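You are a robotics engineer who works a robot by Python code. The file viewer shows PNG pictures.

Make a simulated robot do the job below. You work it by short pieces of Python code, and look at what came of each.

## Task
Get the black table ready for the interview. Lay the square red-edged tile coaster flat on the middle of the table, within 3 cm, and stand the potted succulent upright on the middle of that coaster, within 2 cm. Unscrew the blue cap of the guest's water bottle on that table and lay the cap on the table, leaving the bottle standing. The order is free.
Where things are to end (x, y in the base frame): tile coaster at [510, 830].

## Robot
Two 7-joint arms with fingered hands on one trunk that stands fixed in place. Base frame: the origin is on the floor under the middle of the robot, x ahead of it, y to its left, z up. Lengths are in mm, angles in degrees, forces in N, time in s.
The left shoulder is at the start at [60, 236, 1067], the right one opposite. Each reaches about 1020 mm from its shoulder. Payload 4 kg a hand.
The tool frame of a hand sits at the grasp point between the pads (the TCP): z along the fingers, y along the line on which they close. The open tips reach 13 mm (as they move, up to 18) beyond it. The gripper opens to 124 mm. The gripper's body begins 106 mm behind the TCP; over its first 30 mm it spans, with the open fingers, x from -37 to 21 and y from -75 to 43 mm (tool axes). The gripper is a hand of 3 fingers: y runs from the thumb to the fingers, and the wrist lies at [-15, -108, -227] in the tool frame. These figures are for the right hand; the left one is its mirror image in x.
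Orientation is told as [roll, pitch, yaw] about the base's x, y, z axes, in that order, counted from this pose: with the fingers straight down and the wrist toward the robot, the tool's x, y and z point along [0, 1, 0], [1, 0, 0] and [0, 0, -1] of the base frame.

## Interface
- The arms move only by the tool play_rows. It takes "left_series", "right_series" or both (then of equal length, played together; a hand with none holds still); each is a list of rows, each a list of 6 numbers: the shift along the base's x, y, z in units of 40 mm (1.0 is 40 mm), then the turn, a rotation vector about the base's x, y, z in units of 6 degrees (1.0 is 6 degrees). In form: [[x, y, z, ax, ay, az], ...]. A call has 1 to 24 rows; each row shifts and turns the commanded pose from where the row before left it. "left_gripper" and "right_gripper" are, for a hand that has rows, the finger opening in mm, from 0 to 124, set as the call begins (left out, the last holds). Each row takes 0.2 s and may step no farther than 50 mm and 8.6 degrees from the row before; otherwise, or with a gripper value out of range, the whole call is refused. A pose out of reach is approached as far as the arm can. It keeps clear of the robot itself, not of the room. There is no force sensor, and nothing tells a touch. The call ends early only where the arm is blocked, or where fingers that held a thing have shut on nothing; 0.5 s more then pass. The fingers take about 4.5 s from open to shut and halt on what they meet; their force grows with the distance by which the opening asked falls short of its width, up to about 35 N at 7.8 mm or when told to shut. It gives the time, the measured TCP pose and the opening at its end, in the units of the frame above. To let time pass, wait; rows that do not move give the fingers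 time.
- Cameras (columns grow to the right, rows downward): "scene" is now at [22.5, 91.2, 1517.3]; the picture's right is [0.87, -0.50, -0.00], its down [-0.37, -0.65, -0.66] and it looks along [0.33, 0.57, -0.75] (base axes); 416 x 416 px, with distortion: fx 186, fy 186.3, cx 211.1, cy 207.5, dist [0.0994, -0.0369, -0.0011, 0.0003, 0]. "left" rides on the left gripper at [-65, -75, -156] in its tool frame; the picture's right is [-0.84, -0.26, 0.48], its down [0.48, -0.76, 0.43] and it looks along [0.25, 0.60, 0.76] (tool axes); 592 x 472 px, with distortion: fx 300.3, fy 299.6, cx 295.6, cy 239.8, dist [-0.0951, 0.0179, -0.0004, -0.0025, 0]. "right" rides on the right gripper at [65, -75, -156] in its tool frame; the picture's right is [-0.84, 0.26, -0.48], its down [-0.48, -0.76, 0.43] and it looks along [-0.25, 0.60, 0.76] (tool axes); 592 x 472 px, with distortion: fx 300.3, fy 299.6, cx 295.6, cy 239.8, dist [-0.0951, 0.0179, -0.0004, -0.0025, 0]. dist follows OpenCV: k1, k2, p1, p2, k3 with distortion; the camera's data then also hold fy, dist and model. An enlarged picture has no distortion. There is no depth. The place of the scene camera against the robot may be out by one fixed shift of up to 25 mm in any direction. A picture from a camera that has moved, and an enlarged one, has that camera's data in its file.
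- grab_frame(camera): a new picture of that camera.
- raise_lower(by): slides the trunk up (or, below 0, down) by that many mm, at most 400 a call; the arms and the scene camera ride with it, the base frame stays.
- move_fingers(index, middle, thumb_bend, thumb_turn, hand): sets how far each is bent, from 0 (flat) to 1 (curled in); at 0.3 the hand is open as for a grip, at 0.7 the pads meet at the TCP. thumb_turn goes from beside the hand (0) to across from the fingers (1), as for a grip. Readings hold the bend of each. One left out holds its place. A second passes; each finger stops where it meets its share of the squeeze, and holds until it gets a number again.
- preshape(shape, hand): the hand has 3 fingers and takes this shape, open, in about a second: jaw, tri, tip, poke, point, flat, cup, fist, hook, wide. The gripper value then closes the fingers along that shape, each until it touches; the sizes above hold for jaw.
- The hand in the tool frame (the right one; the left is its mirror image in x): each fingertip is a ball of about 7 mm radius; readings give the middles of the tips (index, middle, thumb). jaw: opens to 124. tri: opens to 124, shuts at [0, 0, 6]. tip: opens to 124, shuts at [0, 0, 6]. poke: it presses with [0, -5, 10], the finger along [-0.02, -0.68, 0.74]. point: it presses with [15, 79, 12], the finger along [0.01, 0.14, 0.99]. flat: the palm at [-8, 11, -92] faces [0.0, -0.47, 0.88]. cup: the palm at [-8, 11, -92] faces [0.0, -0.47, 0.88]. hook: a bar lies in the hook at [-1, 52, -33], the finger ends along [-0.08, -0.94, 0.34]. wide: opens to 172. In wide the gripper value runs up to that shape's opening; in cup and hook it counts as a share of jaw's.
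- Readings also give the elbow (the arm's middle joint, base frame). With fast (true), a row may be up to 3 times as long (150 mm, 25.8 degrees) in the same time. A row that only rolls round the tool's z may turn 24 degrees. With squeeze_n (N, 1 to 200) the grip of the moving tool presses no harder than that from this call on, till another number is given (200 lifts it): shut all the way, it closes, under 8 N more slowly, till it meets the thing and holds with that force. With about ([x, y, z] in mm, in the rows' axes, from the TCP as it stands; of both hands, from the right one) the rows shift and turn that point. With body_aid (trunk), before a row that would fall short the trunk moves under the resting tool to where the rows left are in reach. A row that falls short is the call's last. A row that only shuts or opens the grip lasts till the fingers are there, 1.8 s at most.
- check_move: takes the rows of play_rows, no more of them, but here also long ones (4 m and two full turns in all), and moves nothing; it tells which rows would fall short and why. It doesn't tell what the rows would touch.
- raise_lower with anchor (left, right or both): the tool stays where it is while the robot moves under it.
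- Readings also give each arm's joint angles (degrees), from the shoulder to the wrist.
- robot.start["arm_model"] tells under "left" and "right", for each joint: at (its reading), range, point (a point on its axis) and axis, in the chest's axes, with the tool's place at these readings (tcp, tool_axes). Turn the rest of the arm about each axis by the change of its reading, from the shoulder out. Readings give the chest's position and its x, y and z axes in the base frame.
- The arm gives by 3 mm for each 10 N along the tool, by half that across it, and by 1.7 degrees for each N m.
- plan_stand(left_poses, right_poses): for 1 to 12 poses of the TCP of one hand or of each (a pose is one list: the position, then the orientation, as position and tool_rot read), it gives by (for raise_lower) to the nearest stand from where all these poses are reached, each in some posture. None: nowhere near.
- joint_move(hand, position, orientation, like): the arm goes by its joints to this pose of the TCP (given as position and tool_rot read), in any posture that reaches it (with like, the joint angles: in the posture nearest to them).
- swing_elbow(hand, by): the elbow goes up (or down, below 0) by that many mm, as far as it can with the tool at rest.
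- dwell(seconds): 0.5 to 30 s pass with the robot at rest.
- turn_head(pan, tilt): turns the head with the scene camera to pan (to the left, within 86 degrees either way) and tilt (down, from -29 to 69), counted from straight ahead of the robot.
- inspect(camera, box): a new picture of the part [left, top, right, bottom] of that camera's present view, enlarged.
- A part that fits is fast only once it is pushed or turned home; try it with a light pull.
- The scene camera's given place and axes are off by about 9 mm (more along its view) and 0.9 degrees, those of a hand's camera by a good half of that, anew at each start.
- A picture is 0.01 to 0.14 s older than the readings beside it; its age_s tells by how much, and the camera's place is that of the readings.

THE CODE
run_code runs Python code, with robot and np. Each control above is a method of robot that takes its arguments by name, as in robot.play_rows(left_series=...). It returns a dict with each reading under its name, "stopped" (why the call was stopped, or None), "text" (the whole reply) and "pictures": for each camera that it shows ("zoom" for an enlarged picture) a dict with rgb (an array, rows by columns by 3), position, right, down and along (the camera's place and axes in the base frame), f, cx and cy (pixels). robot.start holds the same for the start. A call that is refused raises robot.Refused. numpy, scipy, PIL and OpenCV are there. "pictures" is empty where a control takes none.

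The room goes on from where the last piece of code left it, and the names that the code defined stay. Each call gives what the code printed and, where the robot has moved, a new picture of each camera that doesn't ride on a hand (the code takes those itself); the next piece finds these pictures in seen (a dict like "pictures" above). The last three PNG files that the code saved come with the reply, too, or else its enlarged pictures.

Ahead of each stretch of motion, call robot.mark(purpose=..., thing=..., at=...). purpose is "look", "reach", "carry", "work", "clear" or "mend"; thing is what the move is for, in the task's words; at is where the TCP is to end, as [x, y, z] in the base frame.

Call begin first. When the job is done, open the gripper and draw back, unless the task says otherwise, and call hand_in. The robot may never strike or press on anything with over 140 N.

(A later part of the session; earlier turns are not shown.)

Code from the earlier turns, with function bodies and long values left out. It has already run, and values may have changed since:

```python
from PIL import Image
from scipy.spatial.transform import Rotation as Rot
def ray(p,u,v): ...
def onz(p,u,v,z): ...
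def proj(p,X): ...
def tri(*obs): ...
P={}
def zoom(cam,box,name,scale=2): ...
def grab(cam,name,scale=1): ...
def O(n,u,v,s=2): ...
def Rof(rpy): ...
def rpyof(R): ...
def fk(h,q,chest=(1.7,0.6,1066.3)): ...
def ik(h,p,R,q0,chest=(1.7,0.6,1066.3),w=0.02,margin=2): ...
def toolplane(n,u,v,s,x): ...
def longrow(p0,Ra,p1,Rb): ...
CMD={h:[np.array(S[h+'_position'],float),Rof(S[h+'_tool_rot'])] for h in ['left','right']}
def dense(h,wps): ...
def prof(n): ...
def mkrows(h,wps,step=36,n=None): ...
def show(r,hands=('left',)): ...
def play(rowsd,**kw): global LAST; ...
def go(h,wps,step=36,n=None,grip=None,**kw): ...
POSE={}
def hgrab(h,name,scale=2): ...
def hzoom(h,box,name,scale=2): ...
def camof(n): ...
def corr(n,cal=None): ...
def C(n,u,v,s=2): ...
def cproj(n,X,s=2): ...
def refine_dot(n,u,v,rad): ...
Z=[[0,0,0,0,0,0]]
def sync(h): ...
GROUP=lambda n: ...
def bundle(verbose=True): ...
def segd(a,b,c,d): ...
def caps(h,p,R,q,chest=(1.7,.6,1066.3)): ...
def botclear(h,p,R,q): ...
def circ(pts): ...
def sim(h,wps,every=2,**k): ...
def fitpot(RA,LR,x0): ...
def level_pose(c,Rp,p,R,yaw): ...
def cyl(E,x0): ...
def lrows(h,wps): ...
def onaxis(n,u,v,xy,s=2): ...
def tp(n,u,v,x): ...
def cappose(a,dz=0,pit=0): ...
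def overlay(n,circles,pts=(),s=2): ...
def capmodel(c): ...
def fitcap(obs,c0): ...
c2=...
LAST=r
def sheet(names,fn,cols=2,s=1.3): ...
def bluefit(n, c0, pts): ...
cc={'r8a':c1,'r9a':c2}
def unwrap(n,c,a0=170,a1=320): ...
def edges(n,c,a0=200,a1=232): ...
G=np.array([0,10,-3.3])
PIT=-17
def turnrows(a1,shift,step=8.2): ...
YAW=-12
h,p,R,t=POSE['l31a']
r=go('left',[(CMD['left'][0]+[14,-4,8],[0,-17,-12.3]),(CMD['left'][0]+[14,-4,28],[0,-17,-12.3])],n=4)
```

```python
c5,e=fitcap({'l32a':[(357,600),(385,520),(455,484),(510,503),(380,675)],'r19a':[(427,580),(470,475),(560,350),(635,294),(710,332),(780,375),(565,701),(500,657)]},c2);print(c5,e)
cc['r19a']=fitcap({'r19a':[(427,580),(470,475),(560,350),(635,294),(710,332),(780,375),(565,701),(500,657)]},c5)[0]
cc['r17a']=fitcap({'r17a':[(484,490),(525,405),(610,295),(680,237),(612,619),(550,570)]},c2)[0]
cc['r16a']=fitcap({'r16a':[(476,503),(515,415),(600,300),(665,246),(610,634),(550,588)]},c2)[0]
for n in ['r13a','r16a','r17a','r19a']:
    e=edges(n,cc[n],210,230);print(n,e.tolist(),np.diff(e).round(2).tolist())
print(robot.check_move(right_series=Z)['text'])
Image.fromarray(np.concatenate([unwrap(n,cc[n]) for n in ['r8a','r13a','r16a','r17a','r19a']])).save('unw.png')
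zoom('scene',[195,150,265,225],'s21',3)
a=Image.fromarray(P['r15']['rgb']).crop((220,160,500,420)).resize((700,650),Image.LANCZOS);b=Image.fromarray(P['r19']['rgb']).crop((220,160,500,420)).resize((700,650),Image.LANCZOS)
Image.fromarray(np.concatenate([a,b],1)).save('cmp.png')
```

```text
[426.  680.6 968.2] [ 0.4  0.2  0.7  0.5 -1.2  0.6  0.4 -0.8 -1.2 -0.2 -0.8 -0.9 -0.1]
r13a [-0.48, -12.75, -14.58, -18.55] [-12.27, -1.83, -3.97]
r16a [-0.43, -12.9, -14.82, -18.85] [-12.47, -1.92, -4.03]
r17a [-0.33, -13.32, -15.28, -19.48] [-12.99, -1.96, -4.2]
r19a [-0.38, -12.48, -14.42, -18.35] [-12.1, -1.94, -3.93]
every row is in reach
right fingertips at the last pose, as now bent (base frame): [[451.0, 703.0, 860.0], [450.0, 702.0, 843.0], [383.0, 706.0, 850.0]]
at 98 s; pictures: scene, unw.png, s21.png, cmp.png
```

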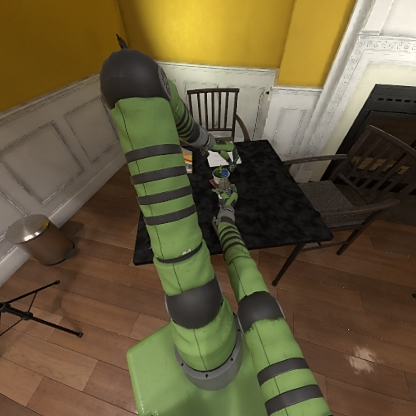

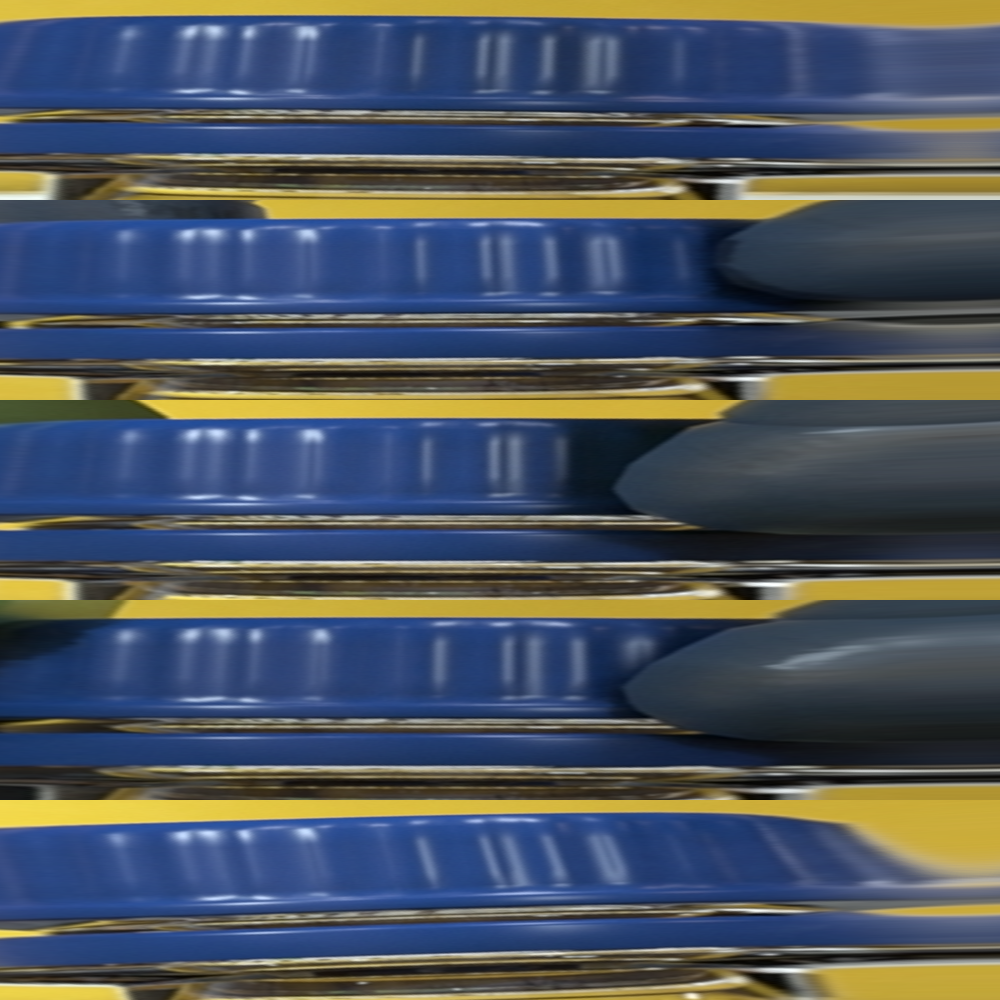

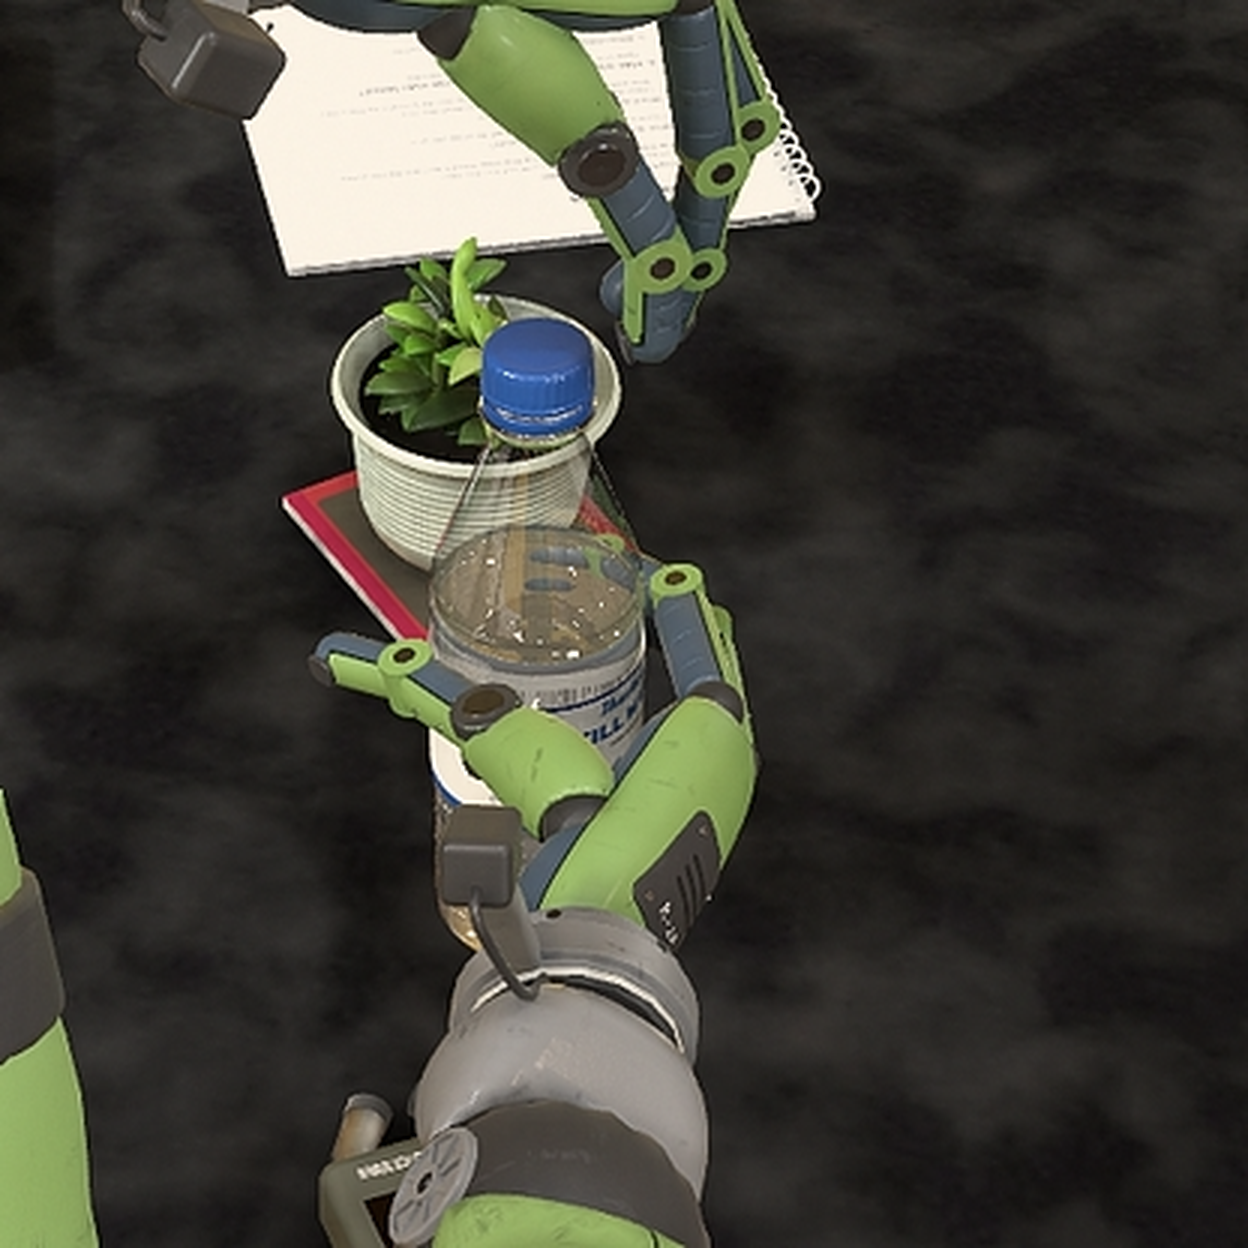

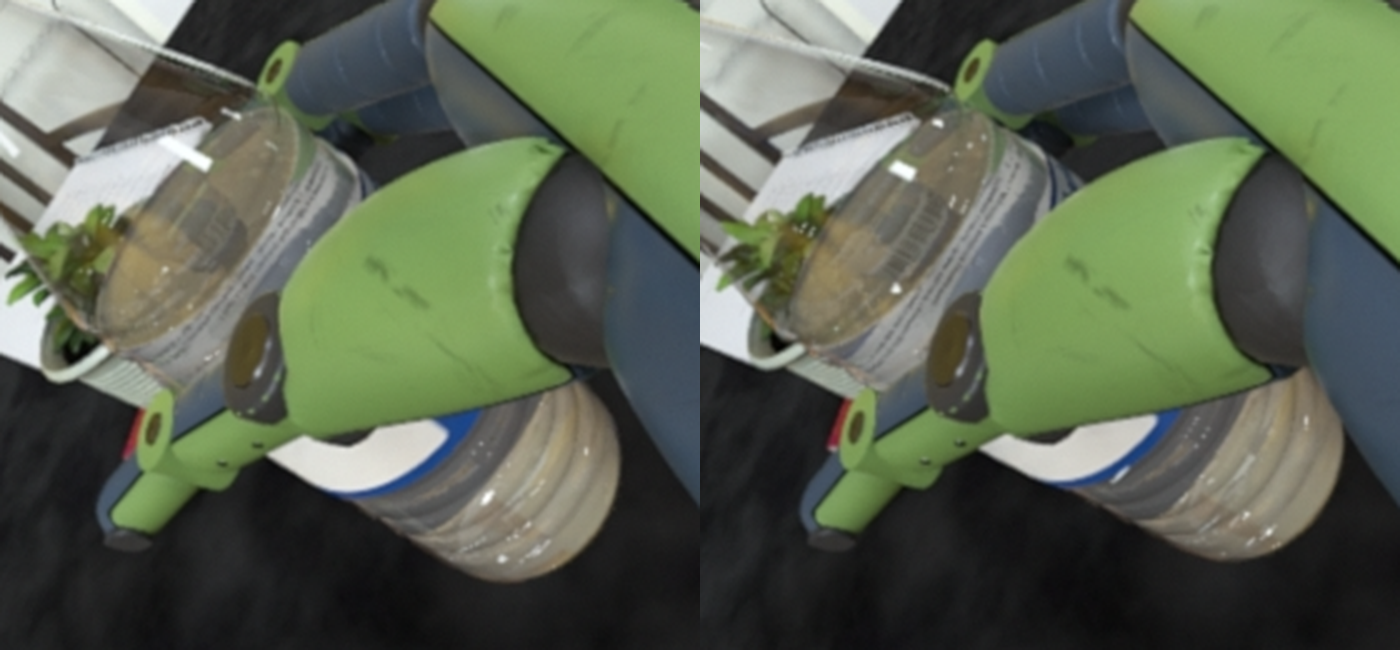

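```python
def Rside(al,beta=10,th=20):
    a=np.radians(al);z=np.array([np.cos(a),np.sin(a),0]);y=np.array([-np.sin(a),np.cos(a),0]);R=np.array([np.cross(y,z),y,z]).T
    n=y*np.cos(np.radians(th))+z*np.sin(np.radians(th))
    return Rot.from_rotvec(n*np.radians(beta)).as_matrix()@R
GS=np.array([0,7,-5.]);CAPW=np.array([433,664,961.5]);BOT=CAPW[:2]
def sidepose(al,back=0,dz=0):
    R=Rside(al);return CAPW+[0,0,dz]-R@(GS+[0,0,back]),rpyof(R)
print(sidepose(-50),Rside(-50)@[15,-108,-227])
for a0 in [-50,-65,-80]:
    lw=[([425,690,1010],[-35,-15,15]),sidepose(a0,50,8),sidepose(a0)]+[sidepose(a) for a in range(a0+10,21,10)]
    print(a0,len(lw),robot.check_move(left_series=lrows('left',lw))['text'].split('\n')[0])
q=LAST['left_joint angles']
rows,ps,Rs=mkrows('left',[([425,690,1010],[-35,-15,15]),sidepose(-60,50,8)])
for p,R in list(zip(ps,Rs))[::2]+[(sidepose(a)[0],Rside(a)) for a in range(-60,11,10)]:
    q,e=ik('left',p,R,q);cl=caps('left',p,R,q);cr=caps('right',np.array(LAST['right_position']),Rof(LAST['right_tool_rot']),LAST['right_joint angles'])
    print(p,rpyof(R).round(),q.round(),round(e),min((round(segd(a,b,c_,d)-r1-r2),k1,k2) for k1,(a,b,r1) in cl.items() for k2,(c_,d,r2) in cr.items() if k1!='upper'))
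```

```text
(array([430.8, 655.8, 960.3]), array([-80.6,  -3.4,  39.7])) [-228.6  104.4   15.9]
-50 10 left hand would fall short: row 10 (row 10: joint 5 at its end (1 is at the shoulder); short by 2.0 mm and 11.0 degrees; the last pose is in reach with the trunk moved by -50.0 mm; with body_aid the robot looks for a place from which the rows are in reach)
-65 11 left hand would fall short: row 11 (row 11: joint 5 at its end (1 is at the shoulder); short by 1.0 mm and 6.0 degrees; another posture of the arm reaches the last pose; with body_aid the robot looks for a place from which the rows are in reach)
-80 13 left hand would fall short: row 13 (row 13: joint 5 at its end (1 is at the shoulder); short by 2.0 mm and 11.0 degrees; the last pose is in reach with the trunk moved by -50.0 mm; with body_aid the robot looks for a place from which the rows are in reach)
[447.  663.5 987. ] [  0. -17. -12.] [  78.   12.   19.  103.   56.   48. -116.] 0 (139, 'cam', 'cam')
[443.7 667.8 991.8] [ -5. -18.  -8.] [  78.   13.   18.  101.   56.   51. -110.] 0 (151, 'cam', 'cam')
[ 436.3  677.4 1001.8] [-16. -18.   1.] [ 79.  15.  16.  97.  56.  56. -99.] 0 (176, 'cam', 'cam')
[ 428.2  686.8 1009.1] [-30. -16.  11.] [ 80.  18.  15.  93.  58.  61. -87.] 0 (200, 'cam', 'cam')
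[ 421.   693.3 1008.7] [-43. -14.  18.] [ 82.  22.  14.  90.  60.  68. -77.] 0 (213, 'palm', 'cam')
[ 414.6  696.7 1000.7] [-57. -11.  23.] [ 84.  28.  14.  86.  63.  74. -69.] 0 (210, 'palm', 'palm')
[408.8 698.3 987.7] [-71.  -7.  27.] [ 86.  34.  15.  84.  66.  80. -62.] 0 (199, 'palm', 'palm')
[405.2 698.8 978.3] [-79.  -4.  29.] [ 87.  37.  15.  84.  68.  82. -57.] 0 (190, 'palm', 'palm')
[429.4 656.3 960.3] [-81.  -3.  30.] [ 85.  37.  16.  91.  71.  78. -62.] 0 (139, 'palm', 'palm')
[430.8 655.8 960.3] [-81.  -3.  40.] [ 87.  33.  17. 101.  81.  73. -69.] 0 (133, 'wrist', 'cam')
[432.3 655.5 960.3] [-81.  -3.  50.] [ 89.  30.  17. 109.  92.  69. -77.] 0 (109, 'wrist', 'cam')
[433.8 655.5 960.3] [-81.  -3.  60.] [ 89.  27.  18. 118. 105.  67. -86.] 0 (83, 'wrist', 'cam')
[435.2 655.8 960.3] [-81.  -3.  70.] [ 89.  25.  18. 125. 120.  67. -95.] 0 (57, 'wrist', 'cam')
[436.6 656.3 960.3] [-81.  -3.  80.] [  87.   24.   19.  131.  135.   70. -104.] 0 (30, 'wrist', 'cam')
[437.9 657.  960.3] [-81.  -3.  90.] [  84.   24.   20.  136.  151.   74. -111.] 0 (4, 'wrist', 'cam')
[439.  658.  960.3] [-81.  -3. 100.] [ 114.   43.   62.  139.  162.   73. -143.] 6 (-23, 'wrist', 'cam')
at 100 s; pictures: scene
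```

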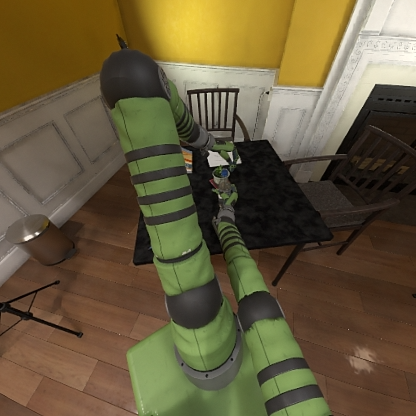

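```python
robot.mark(purpose='mend',thing='blue cap',at=[429,656,960])
lr,_,_=mkrows('left',[([422,697,1012],[-35,-15,12]),sidepose(-65,68,10)])
r=play({'left':lr,'right':Z*len(lr)},right_gripper=80)
r=robot.preshape(shape='tip',hand='left');LAST=r;show(r,['left','right'])
hgrab('left','l33');hgrab('right','r20');zoom('scene',[175,140,265,225],'s22',3)
```

```text
t 103.1 stopped None chest [0.6, 3.5, 1065.9]
left [397.9, 719.7, 980.6] [-80.3, -3.2, 24.7] cmd [400.1 717.3 981.4] [-80.6  -3.4  24.7] open 0.1 [0.65, 0.7, 0.7, 0.97]
  tips [[-2.6, 10.7, 10.5], [8.4, 4.4, 5.3], [-10.1, 4.9, 4.7]] q [84.9, 40.7, 13.2, 74.6, 65.0, 88.8, -51.7] elbow [96.6, 599.1, 1224.4]
  tips base [[412.1, 714.3, 982.0], [403.9, 718.3, 971.7], [404.5, 715.8, 990.0]]
right [411.9, 699.4, 852.0] [79.5, -2.5, 0.4] cmd [419.3 696.  848.5] [80.  -1.8  0. ] open 81.1 [0.44, 0.44, 0.44, 1.0]
  tips [[7.8, 46.6, 4.5], [-9.0, 47.4, 5.1], [-0.2, -48.1, 5.2]] q [-72.8, 113.4, -23.8, 22.2, 58.4, -23.0, 47.1] elbow [178.6, 138.6, 998.9]
  tips base [[458.1, 705.6, 860.9], [459.7, 703.1, 844.3], [363.9, 704.1, 848.8]]
t 104.0 stopped None chest [0.6, 3.5, 1065.9]
left [397.9, 719.7, 980.4] [-80.2, -3.1, 24.6] cmd [400.1 717.3 981.4] [-80.6  -3.4  24.7] open 108.1 [0.27, 0.91, 0.41, 0.97]
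  tips [[2.3, 72.4, 8.4], [8.8, -10.4, -53.9], [-3.0, -67.0, 1.8]] q [84.9, 40.8, 13.1, 74.6, 65.0, 88.8, -51.7] elbow [93.1, 599.8, 1225.4]
  tips base [[467.1, 742.7, 980.6], [365.7, 765.0, 980.3], [337.9, 689.7, 979.4]]
right [411.9, 699.4, 851.9] [79.5, -2.5, 0.4] cmd [419.3 696.  848.5] [80.  -1.8  0. ] open 81.1 [0.44, 0.44, 0.44, 1.0]
  tips [[7.8, 46.6, 4.5], [-9.0, 47.4, 5.1], [-0.2, -48.1, 5.2]] q [-72.8, 113.4, -23.7, 22.2, 58.4, -23.0, 47.0] elbow [178.6, 138.6, 998.9]
  tips base [[458.1, 705.6, 860.8], [459.7, 703.1, 844.2], [363.9, 704.1, 848.7]]
at 105 s; pictures: scene, l33.png, r20.png, s22.png
```

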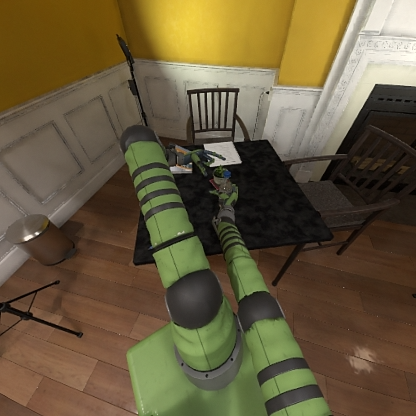

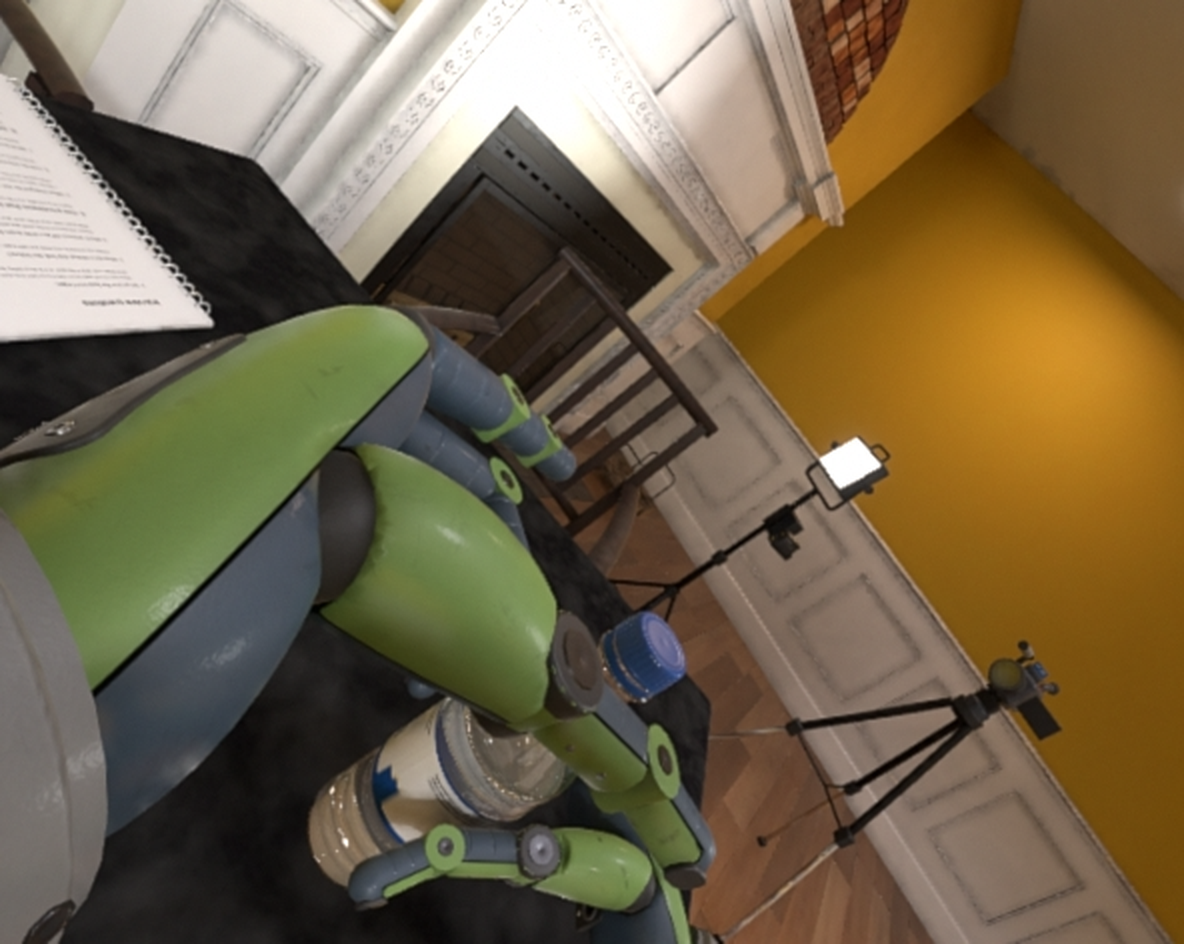

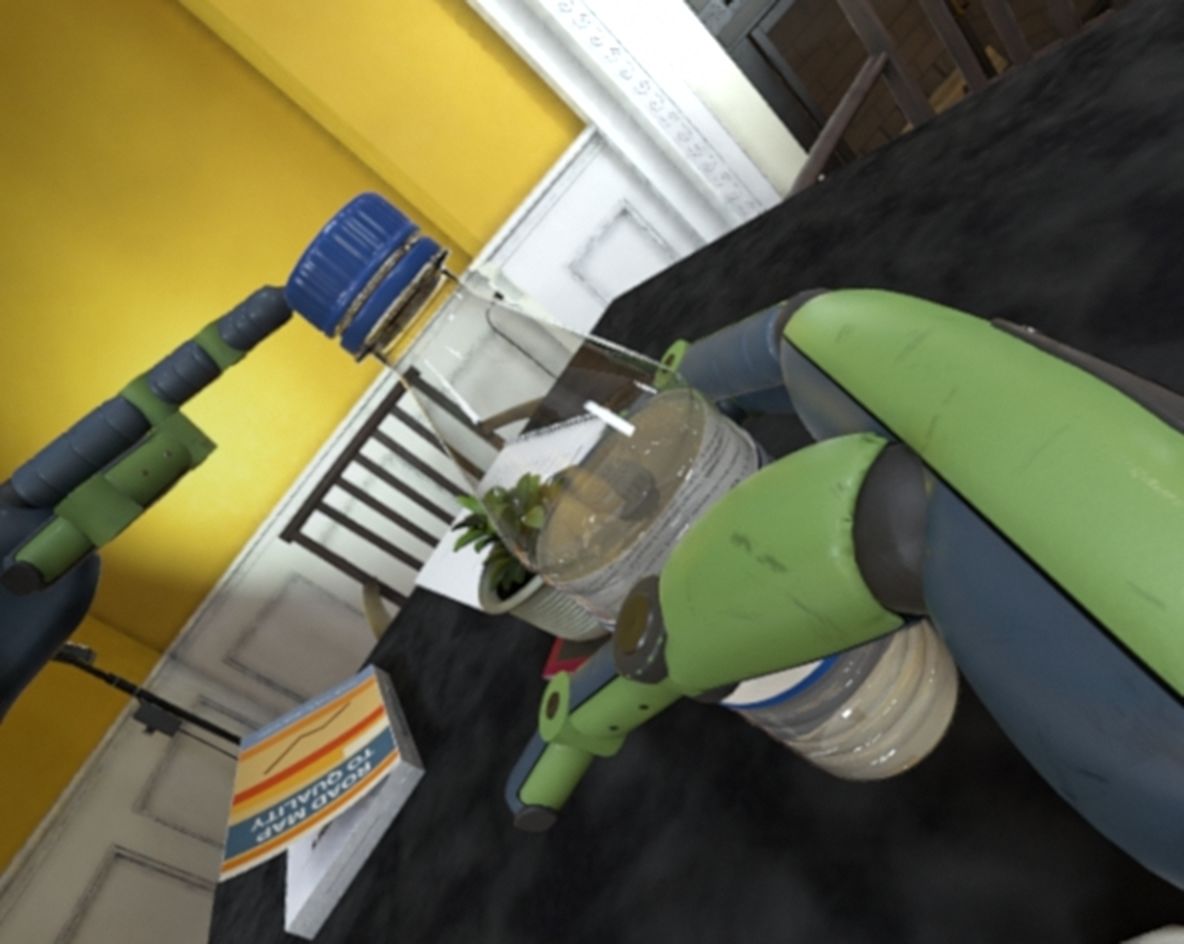

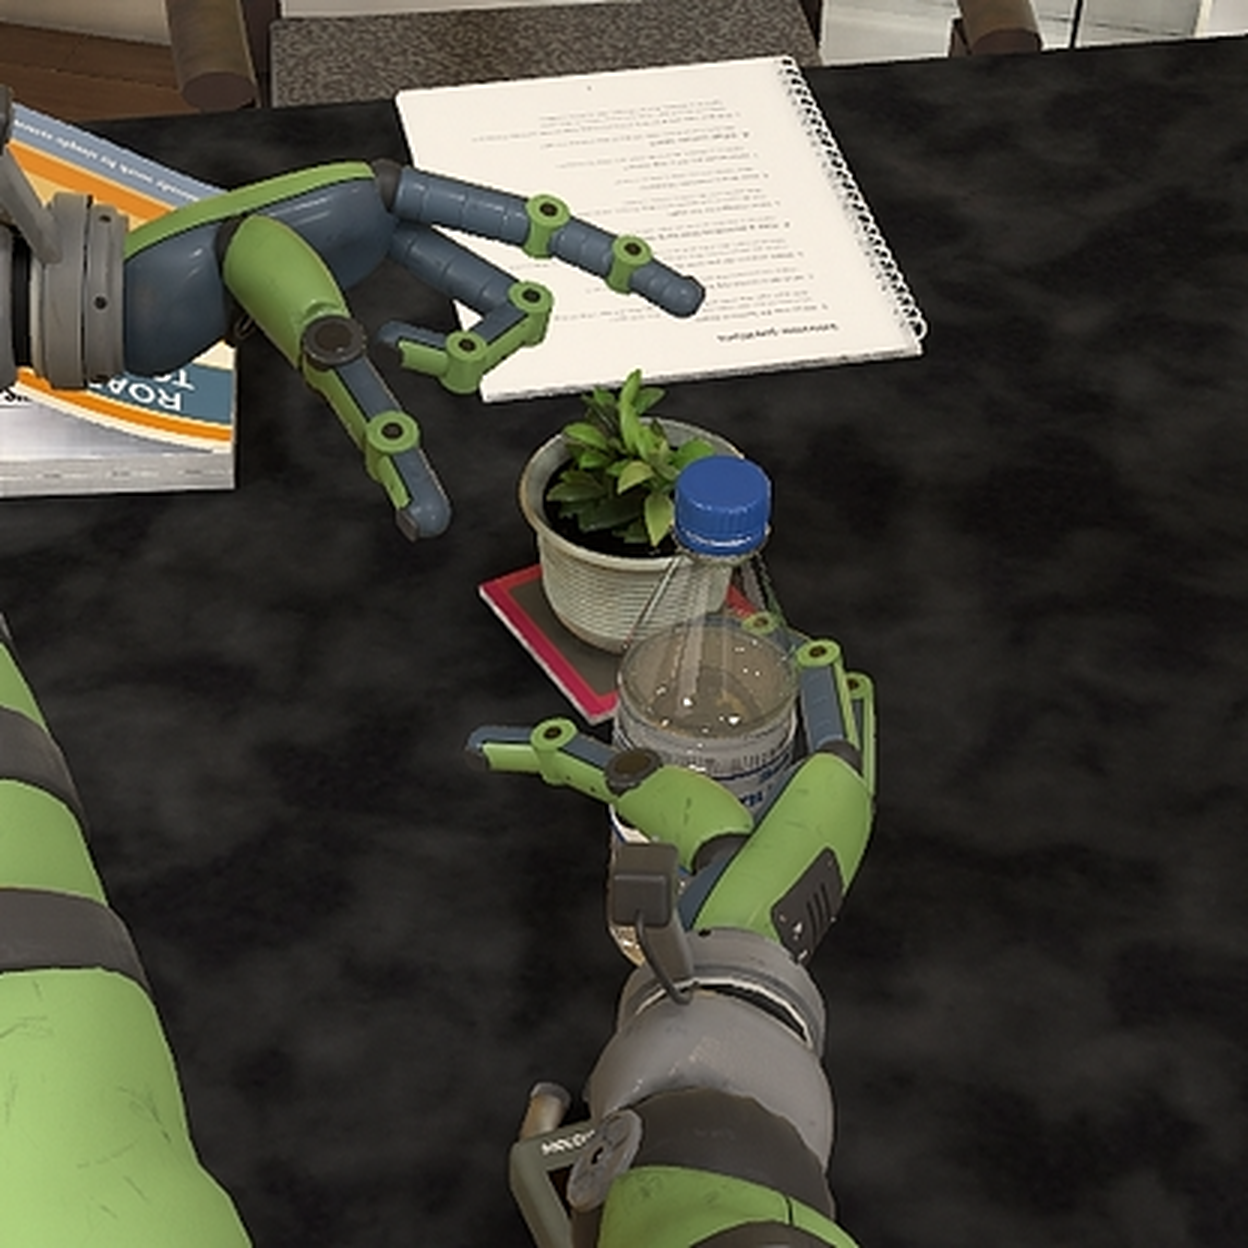

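```python
sync('right');CMD['right'][0]=CMD['right'][0]+[0,0,0]
hzoom('left',[280,290,370,365],'l33a');hzoom('right',[100,70,270,230],'r20a')
c6,e=fitcap({'l33':[(645,612),(672,628),(686,660),(680,680),(660,692)],'r20':[(285,293),(318,228),(368,192),(395,208),(417,227),(335,337),(310,321)]},c2);print(c6,e)
h,p,R,t=POSE['r20'];print(R.T@(np.r_[c6[:2],855]-p))
```

```text
[433.1 663.8 967. ] [-0.   0.5  1.1 -0.  -0.2  0.1 -1.  -0.2 -0.1  0.2  0.1  0.5]
[ -4.4  21.1 -35.6]
at 105 s; pictures: l33a.png, r20a.png
```

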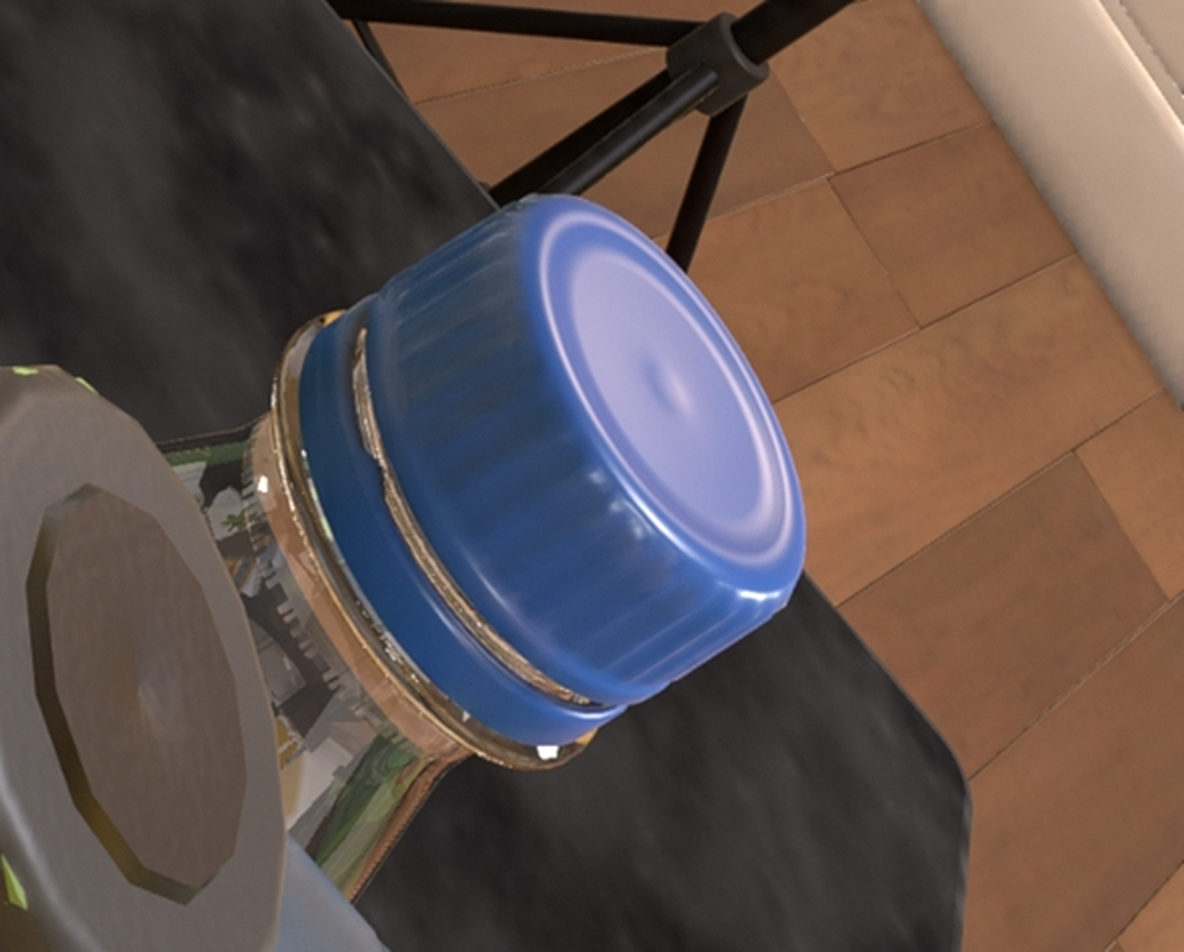

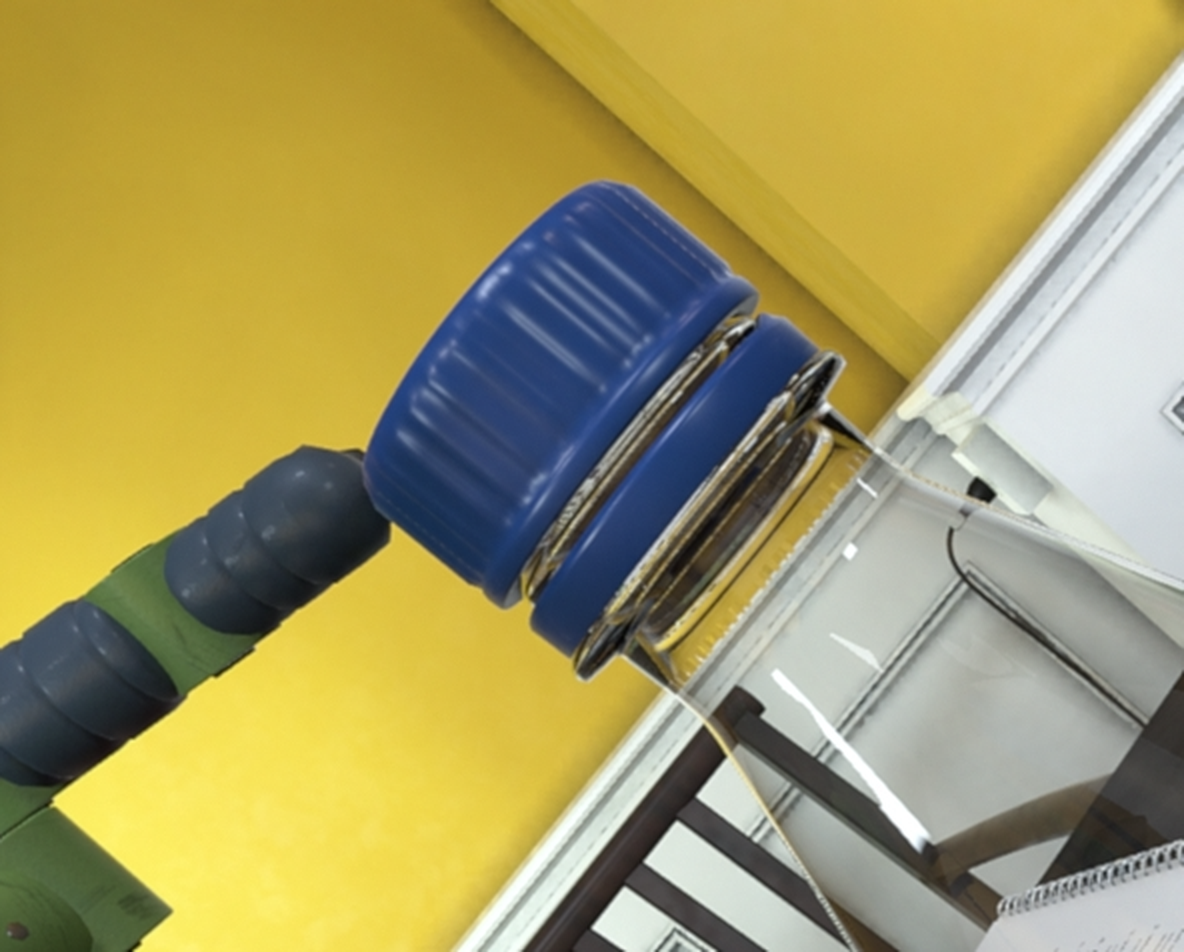

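```python
CAPW=np.array([433.1+2,663.8-2.2,961.5+.8]);GS=np.array([0,5,-2.])
lr,_,_=mkrows('left',[sidepose(-65)],step=16)
rr,_,_=mkrows('right',[(CMD['right'][0]+[4,-2,1.5],[80,-1,0])],n=2);rr+=Z*(len(lr)-2)
r=play({'left':lr,'right':rr},left_gripper=62,right_gripper=30,squeeze_n=200)
r=go('right',[(CMD['right'][0]+[0,0,-4],CMD['right'][1])],n=2);show(r,['left'])
hzoom('left',[230,210,400,390],'l34a');hgrab('right','r21');zoom('scene',[195,150,255,210],'s23',3)
```

```text
t 106.5 stopped None chest [0.7, 3.5, 1065.9]
left [427.9, 658.8, 960.7] [-80.5, -3.1, 24.5] cmd [431.4 657.7 961.7] [-80.6  -3.4  24.7] open 62.8 [0.5, 0.93, 0.49, 1.0]
  tips [[0.0, 38.2, 5.0], [8.2, -8.3, -58.1], [-0.2, -40.4, 5.8]] q [82.7, 37.8, 14.5, 87.0, 67.2, 81.8, -59.3] elbow [102.9, 588.1, 1243.1]
  tips base [[464.7, 670.1, 961.9], [396.0, 708.7, 961.8], [393.6, 636.9, 957.8]]
right [417.0, 696.4, 853.7] [80.4, -1.1, -0.3] cmd [415.9 697.4 853.4] [80. -1.  0.] open 55.2 [0.52, 0.55, 0.41, 1.0]
  tips [[6.4, 37.0, 3.5], [-9.9, 30.6, 3.8], [-2.1, -25.7, 10.5]] q [-72.9, 112.6, -23.7, 23.7, 57.4, -23.2, 49.8] elbow [176.4, 145.2, 1003.2]
  tips base [[453.9, 700.7, 860.1], [447.8, 698.3, 843.9], [391.4, 706.5, 849.4]]
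t 107.3 stopped None chest [0.5, 3.1, 1066.0]
right [416.6, 696.7, 853.3] [80.3, -1.4, -0.3] cmd [415.9 697.4 849.4] [80. -1.  0.] open 73.8 [0.51, 0.55, 0.41, 1.0]
  tips [[8.3, 36.6, 3.4], [-8.2, 30.8, 3.8], [-0.1, -26.1, 9.9]] q [-72.6, 113.2, -23.4, 22.5, 58.4, -23.2, 48.1] elbow [178.3, 137.9, 1001.7]
  tips base [[453.0, 701.3, 861.8], [447.6, 698.9, 845.3], [390.6, 706.6, 850.9]]
t 107.3 stopped None chest [0.5, 3.1, 1066.0]
left [427.4, 658.4, 960.8] [-80.3, -3.0, 24.5] cmd [431.4 657.7 961.7] [-80.6  -3.4  24.7] open 62.6 [0.5, 0.93, 0.49, 1.0]
  tips [[0.0, 38.2, 5.0], [8.2, -8.3, -58.1], [-0.3, -40.3, 6.0]] q [82.8, 37.8, 14.4, 87.0, 67.2, 81.8, -59.4] elbow [102.9, 588.1, 1243.1]
  tips base [[464.2, 669.8, 962.0], [395.5, 708.3, 962.1], [393.3, 636.3, 958.0]]
at 107 s; pictures: scene, l34a.png, r21.png, s23.png
```

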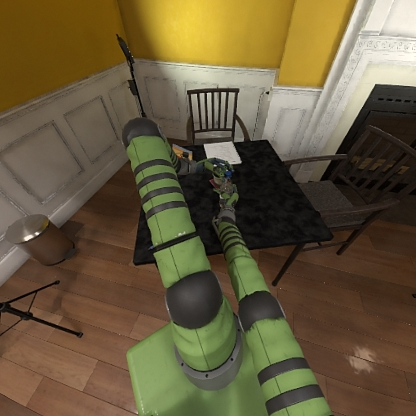

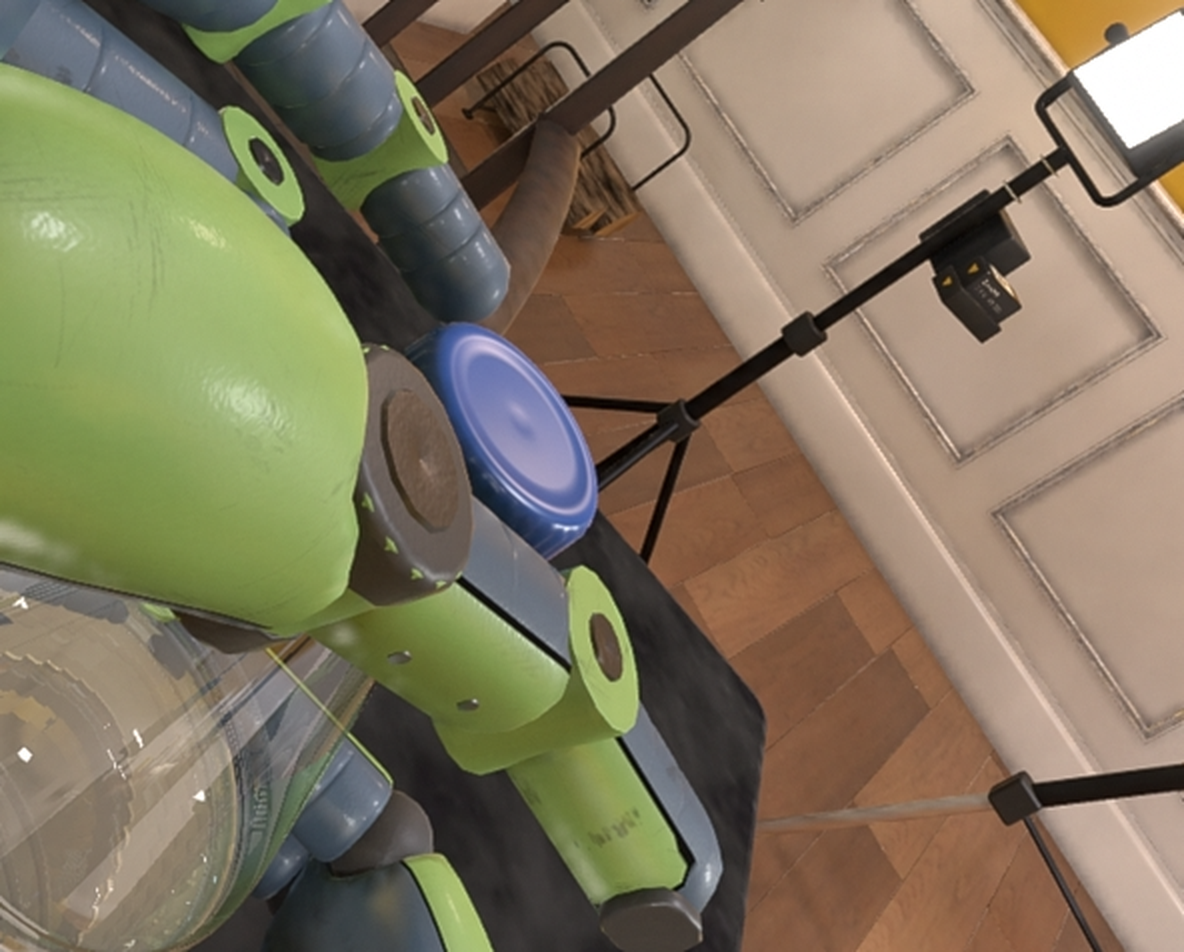

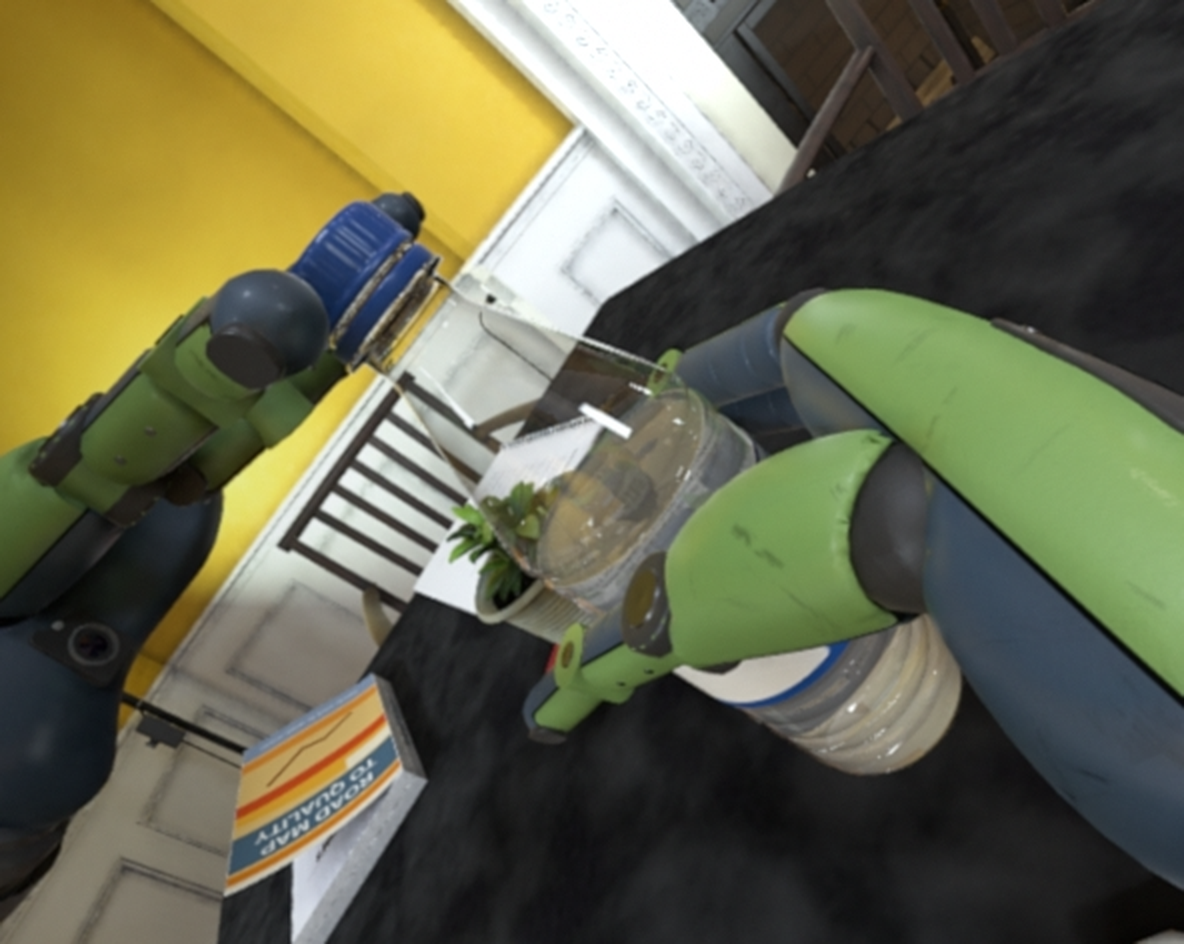

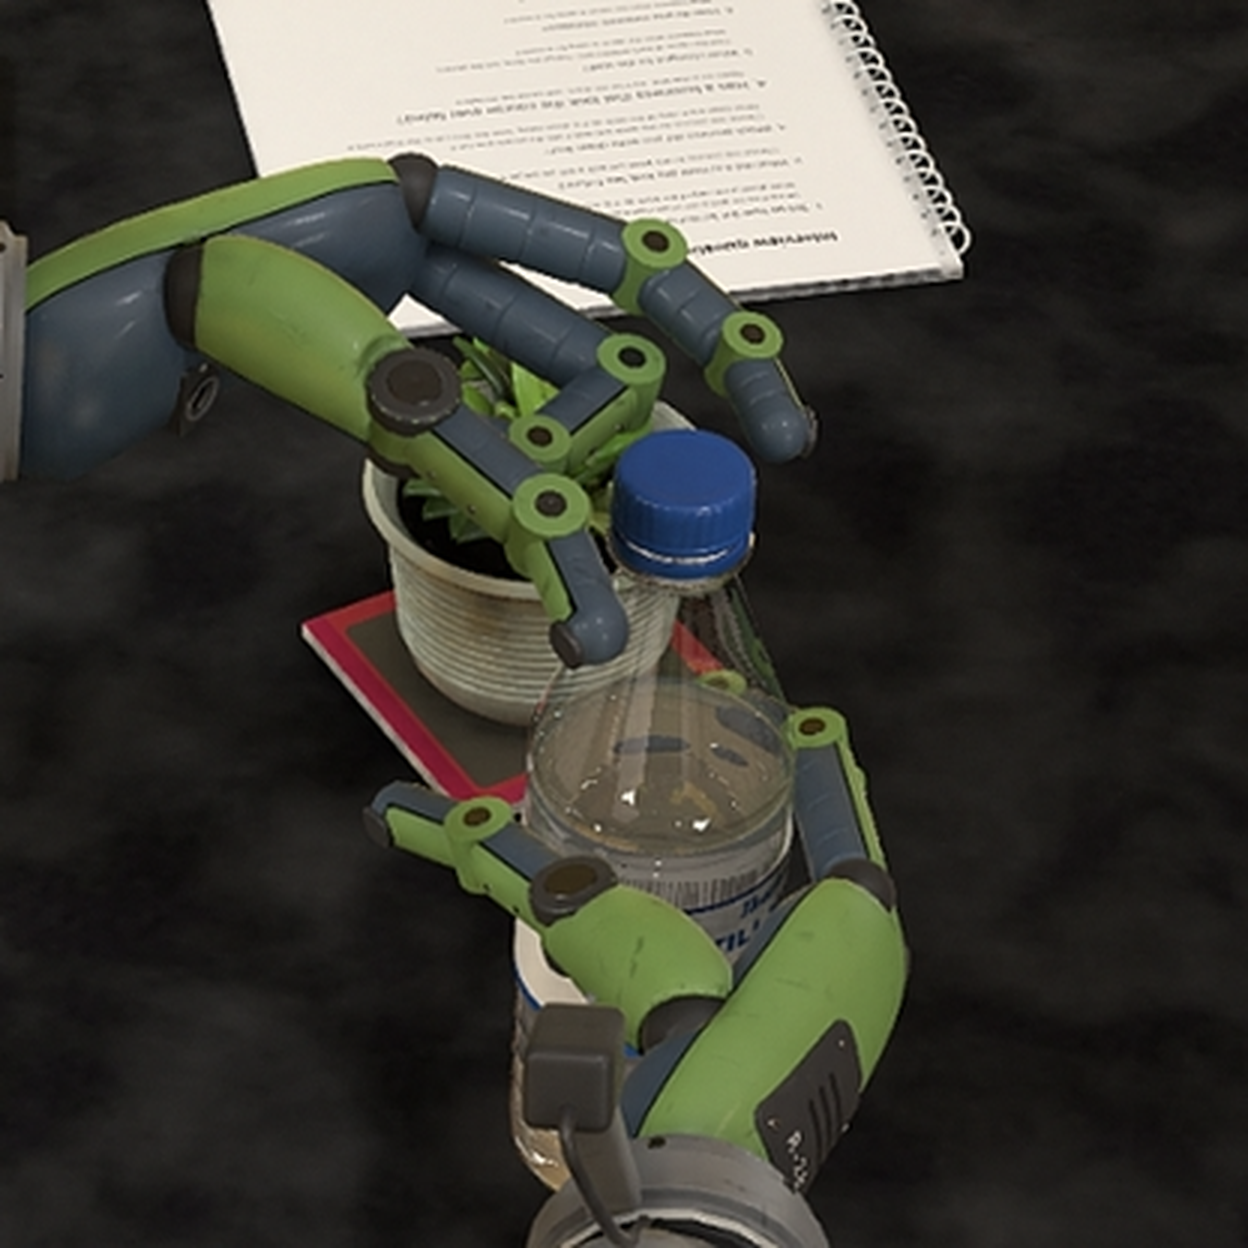

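```python
hzoom('right',[100,70,270,230],'r21a')
c7,e=fitcap({'l34a':[(420,340),(460,322),(520,350),(570,410),(598,480),(585,535)],'r21':[(295,265),(322,226),(360,201),(385,213),(410,232)]},c6);print(c7,e)
h,p,R,t=POSE['l34a'];print('cap mid in tool',R.T@(c7-[0,0,5.5]-p))
print(tri(C('l34a',521,426),C('s23',685,467,3)))
for nm,a,b in [('ip',(606,647),(549,502)),('dip',(421,113),(750,333)),('mcp',(418,460),(412,382)),('mid pip',(265,160),(631,357))]:
    X,e=tri(C('l34a',*a),C('s23',*b,3));print(nm,R.T@(X-p),np.round(e,1))
print(cproj('l34a',p+t@R.T),cproj('r21',p+t@R.T))
```

```text
[437.1 663.3 967.4] [-0.8  0.1  2.   2.4  2.3  0.4 -1.3 -1.9 -1.1 -0.9 -0.7]
cap mid in tool [-0.5 10.9 -0.5]
(array([436.6, 664.5, 965.1]), [np.float64(0.8294847898270423), np.float64(0.8294847898270026)])
ip [-10.2 -23.5 -16.9] [0.4 0.4]
dip [ -6.8  53.8 -12.5] [0.4 0.4]
mcp [-14.6 -17.9 -58.1] [0.3 0.3]
mid pip [  5.8  41.1 -34.4] [0.4 0.4]
[[473.8 277.1]
 [183.  473.6]
 [666.9 870.3]] [[391.1 231.9]
 [190.9 485.7]
 [268.7 344.8]]
at 107 s; pictures: r21a.png
```

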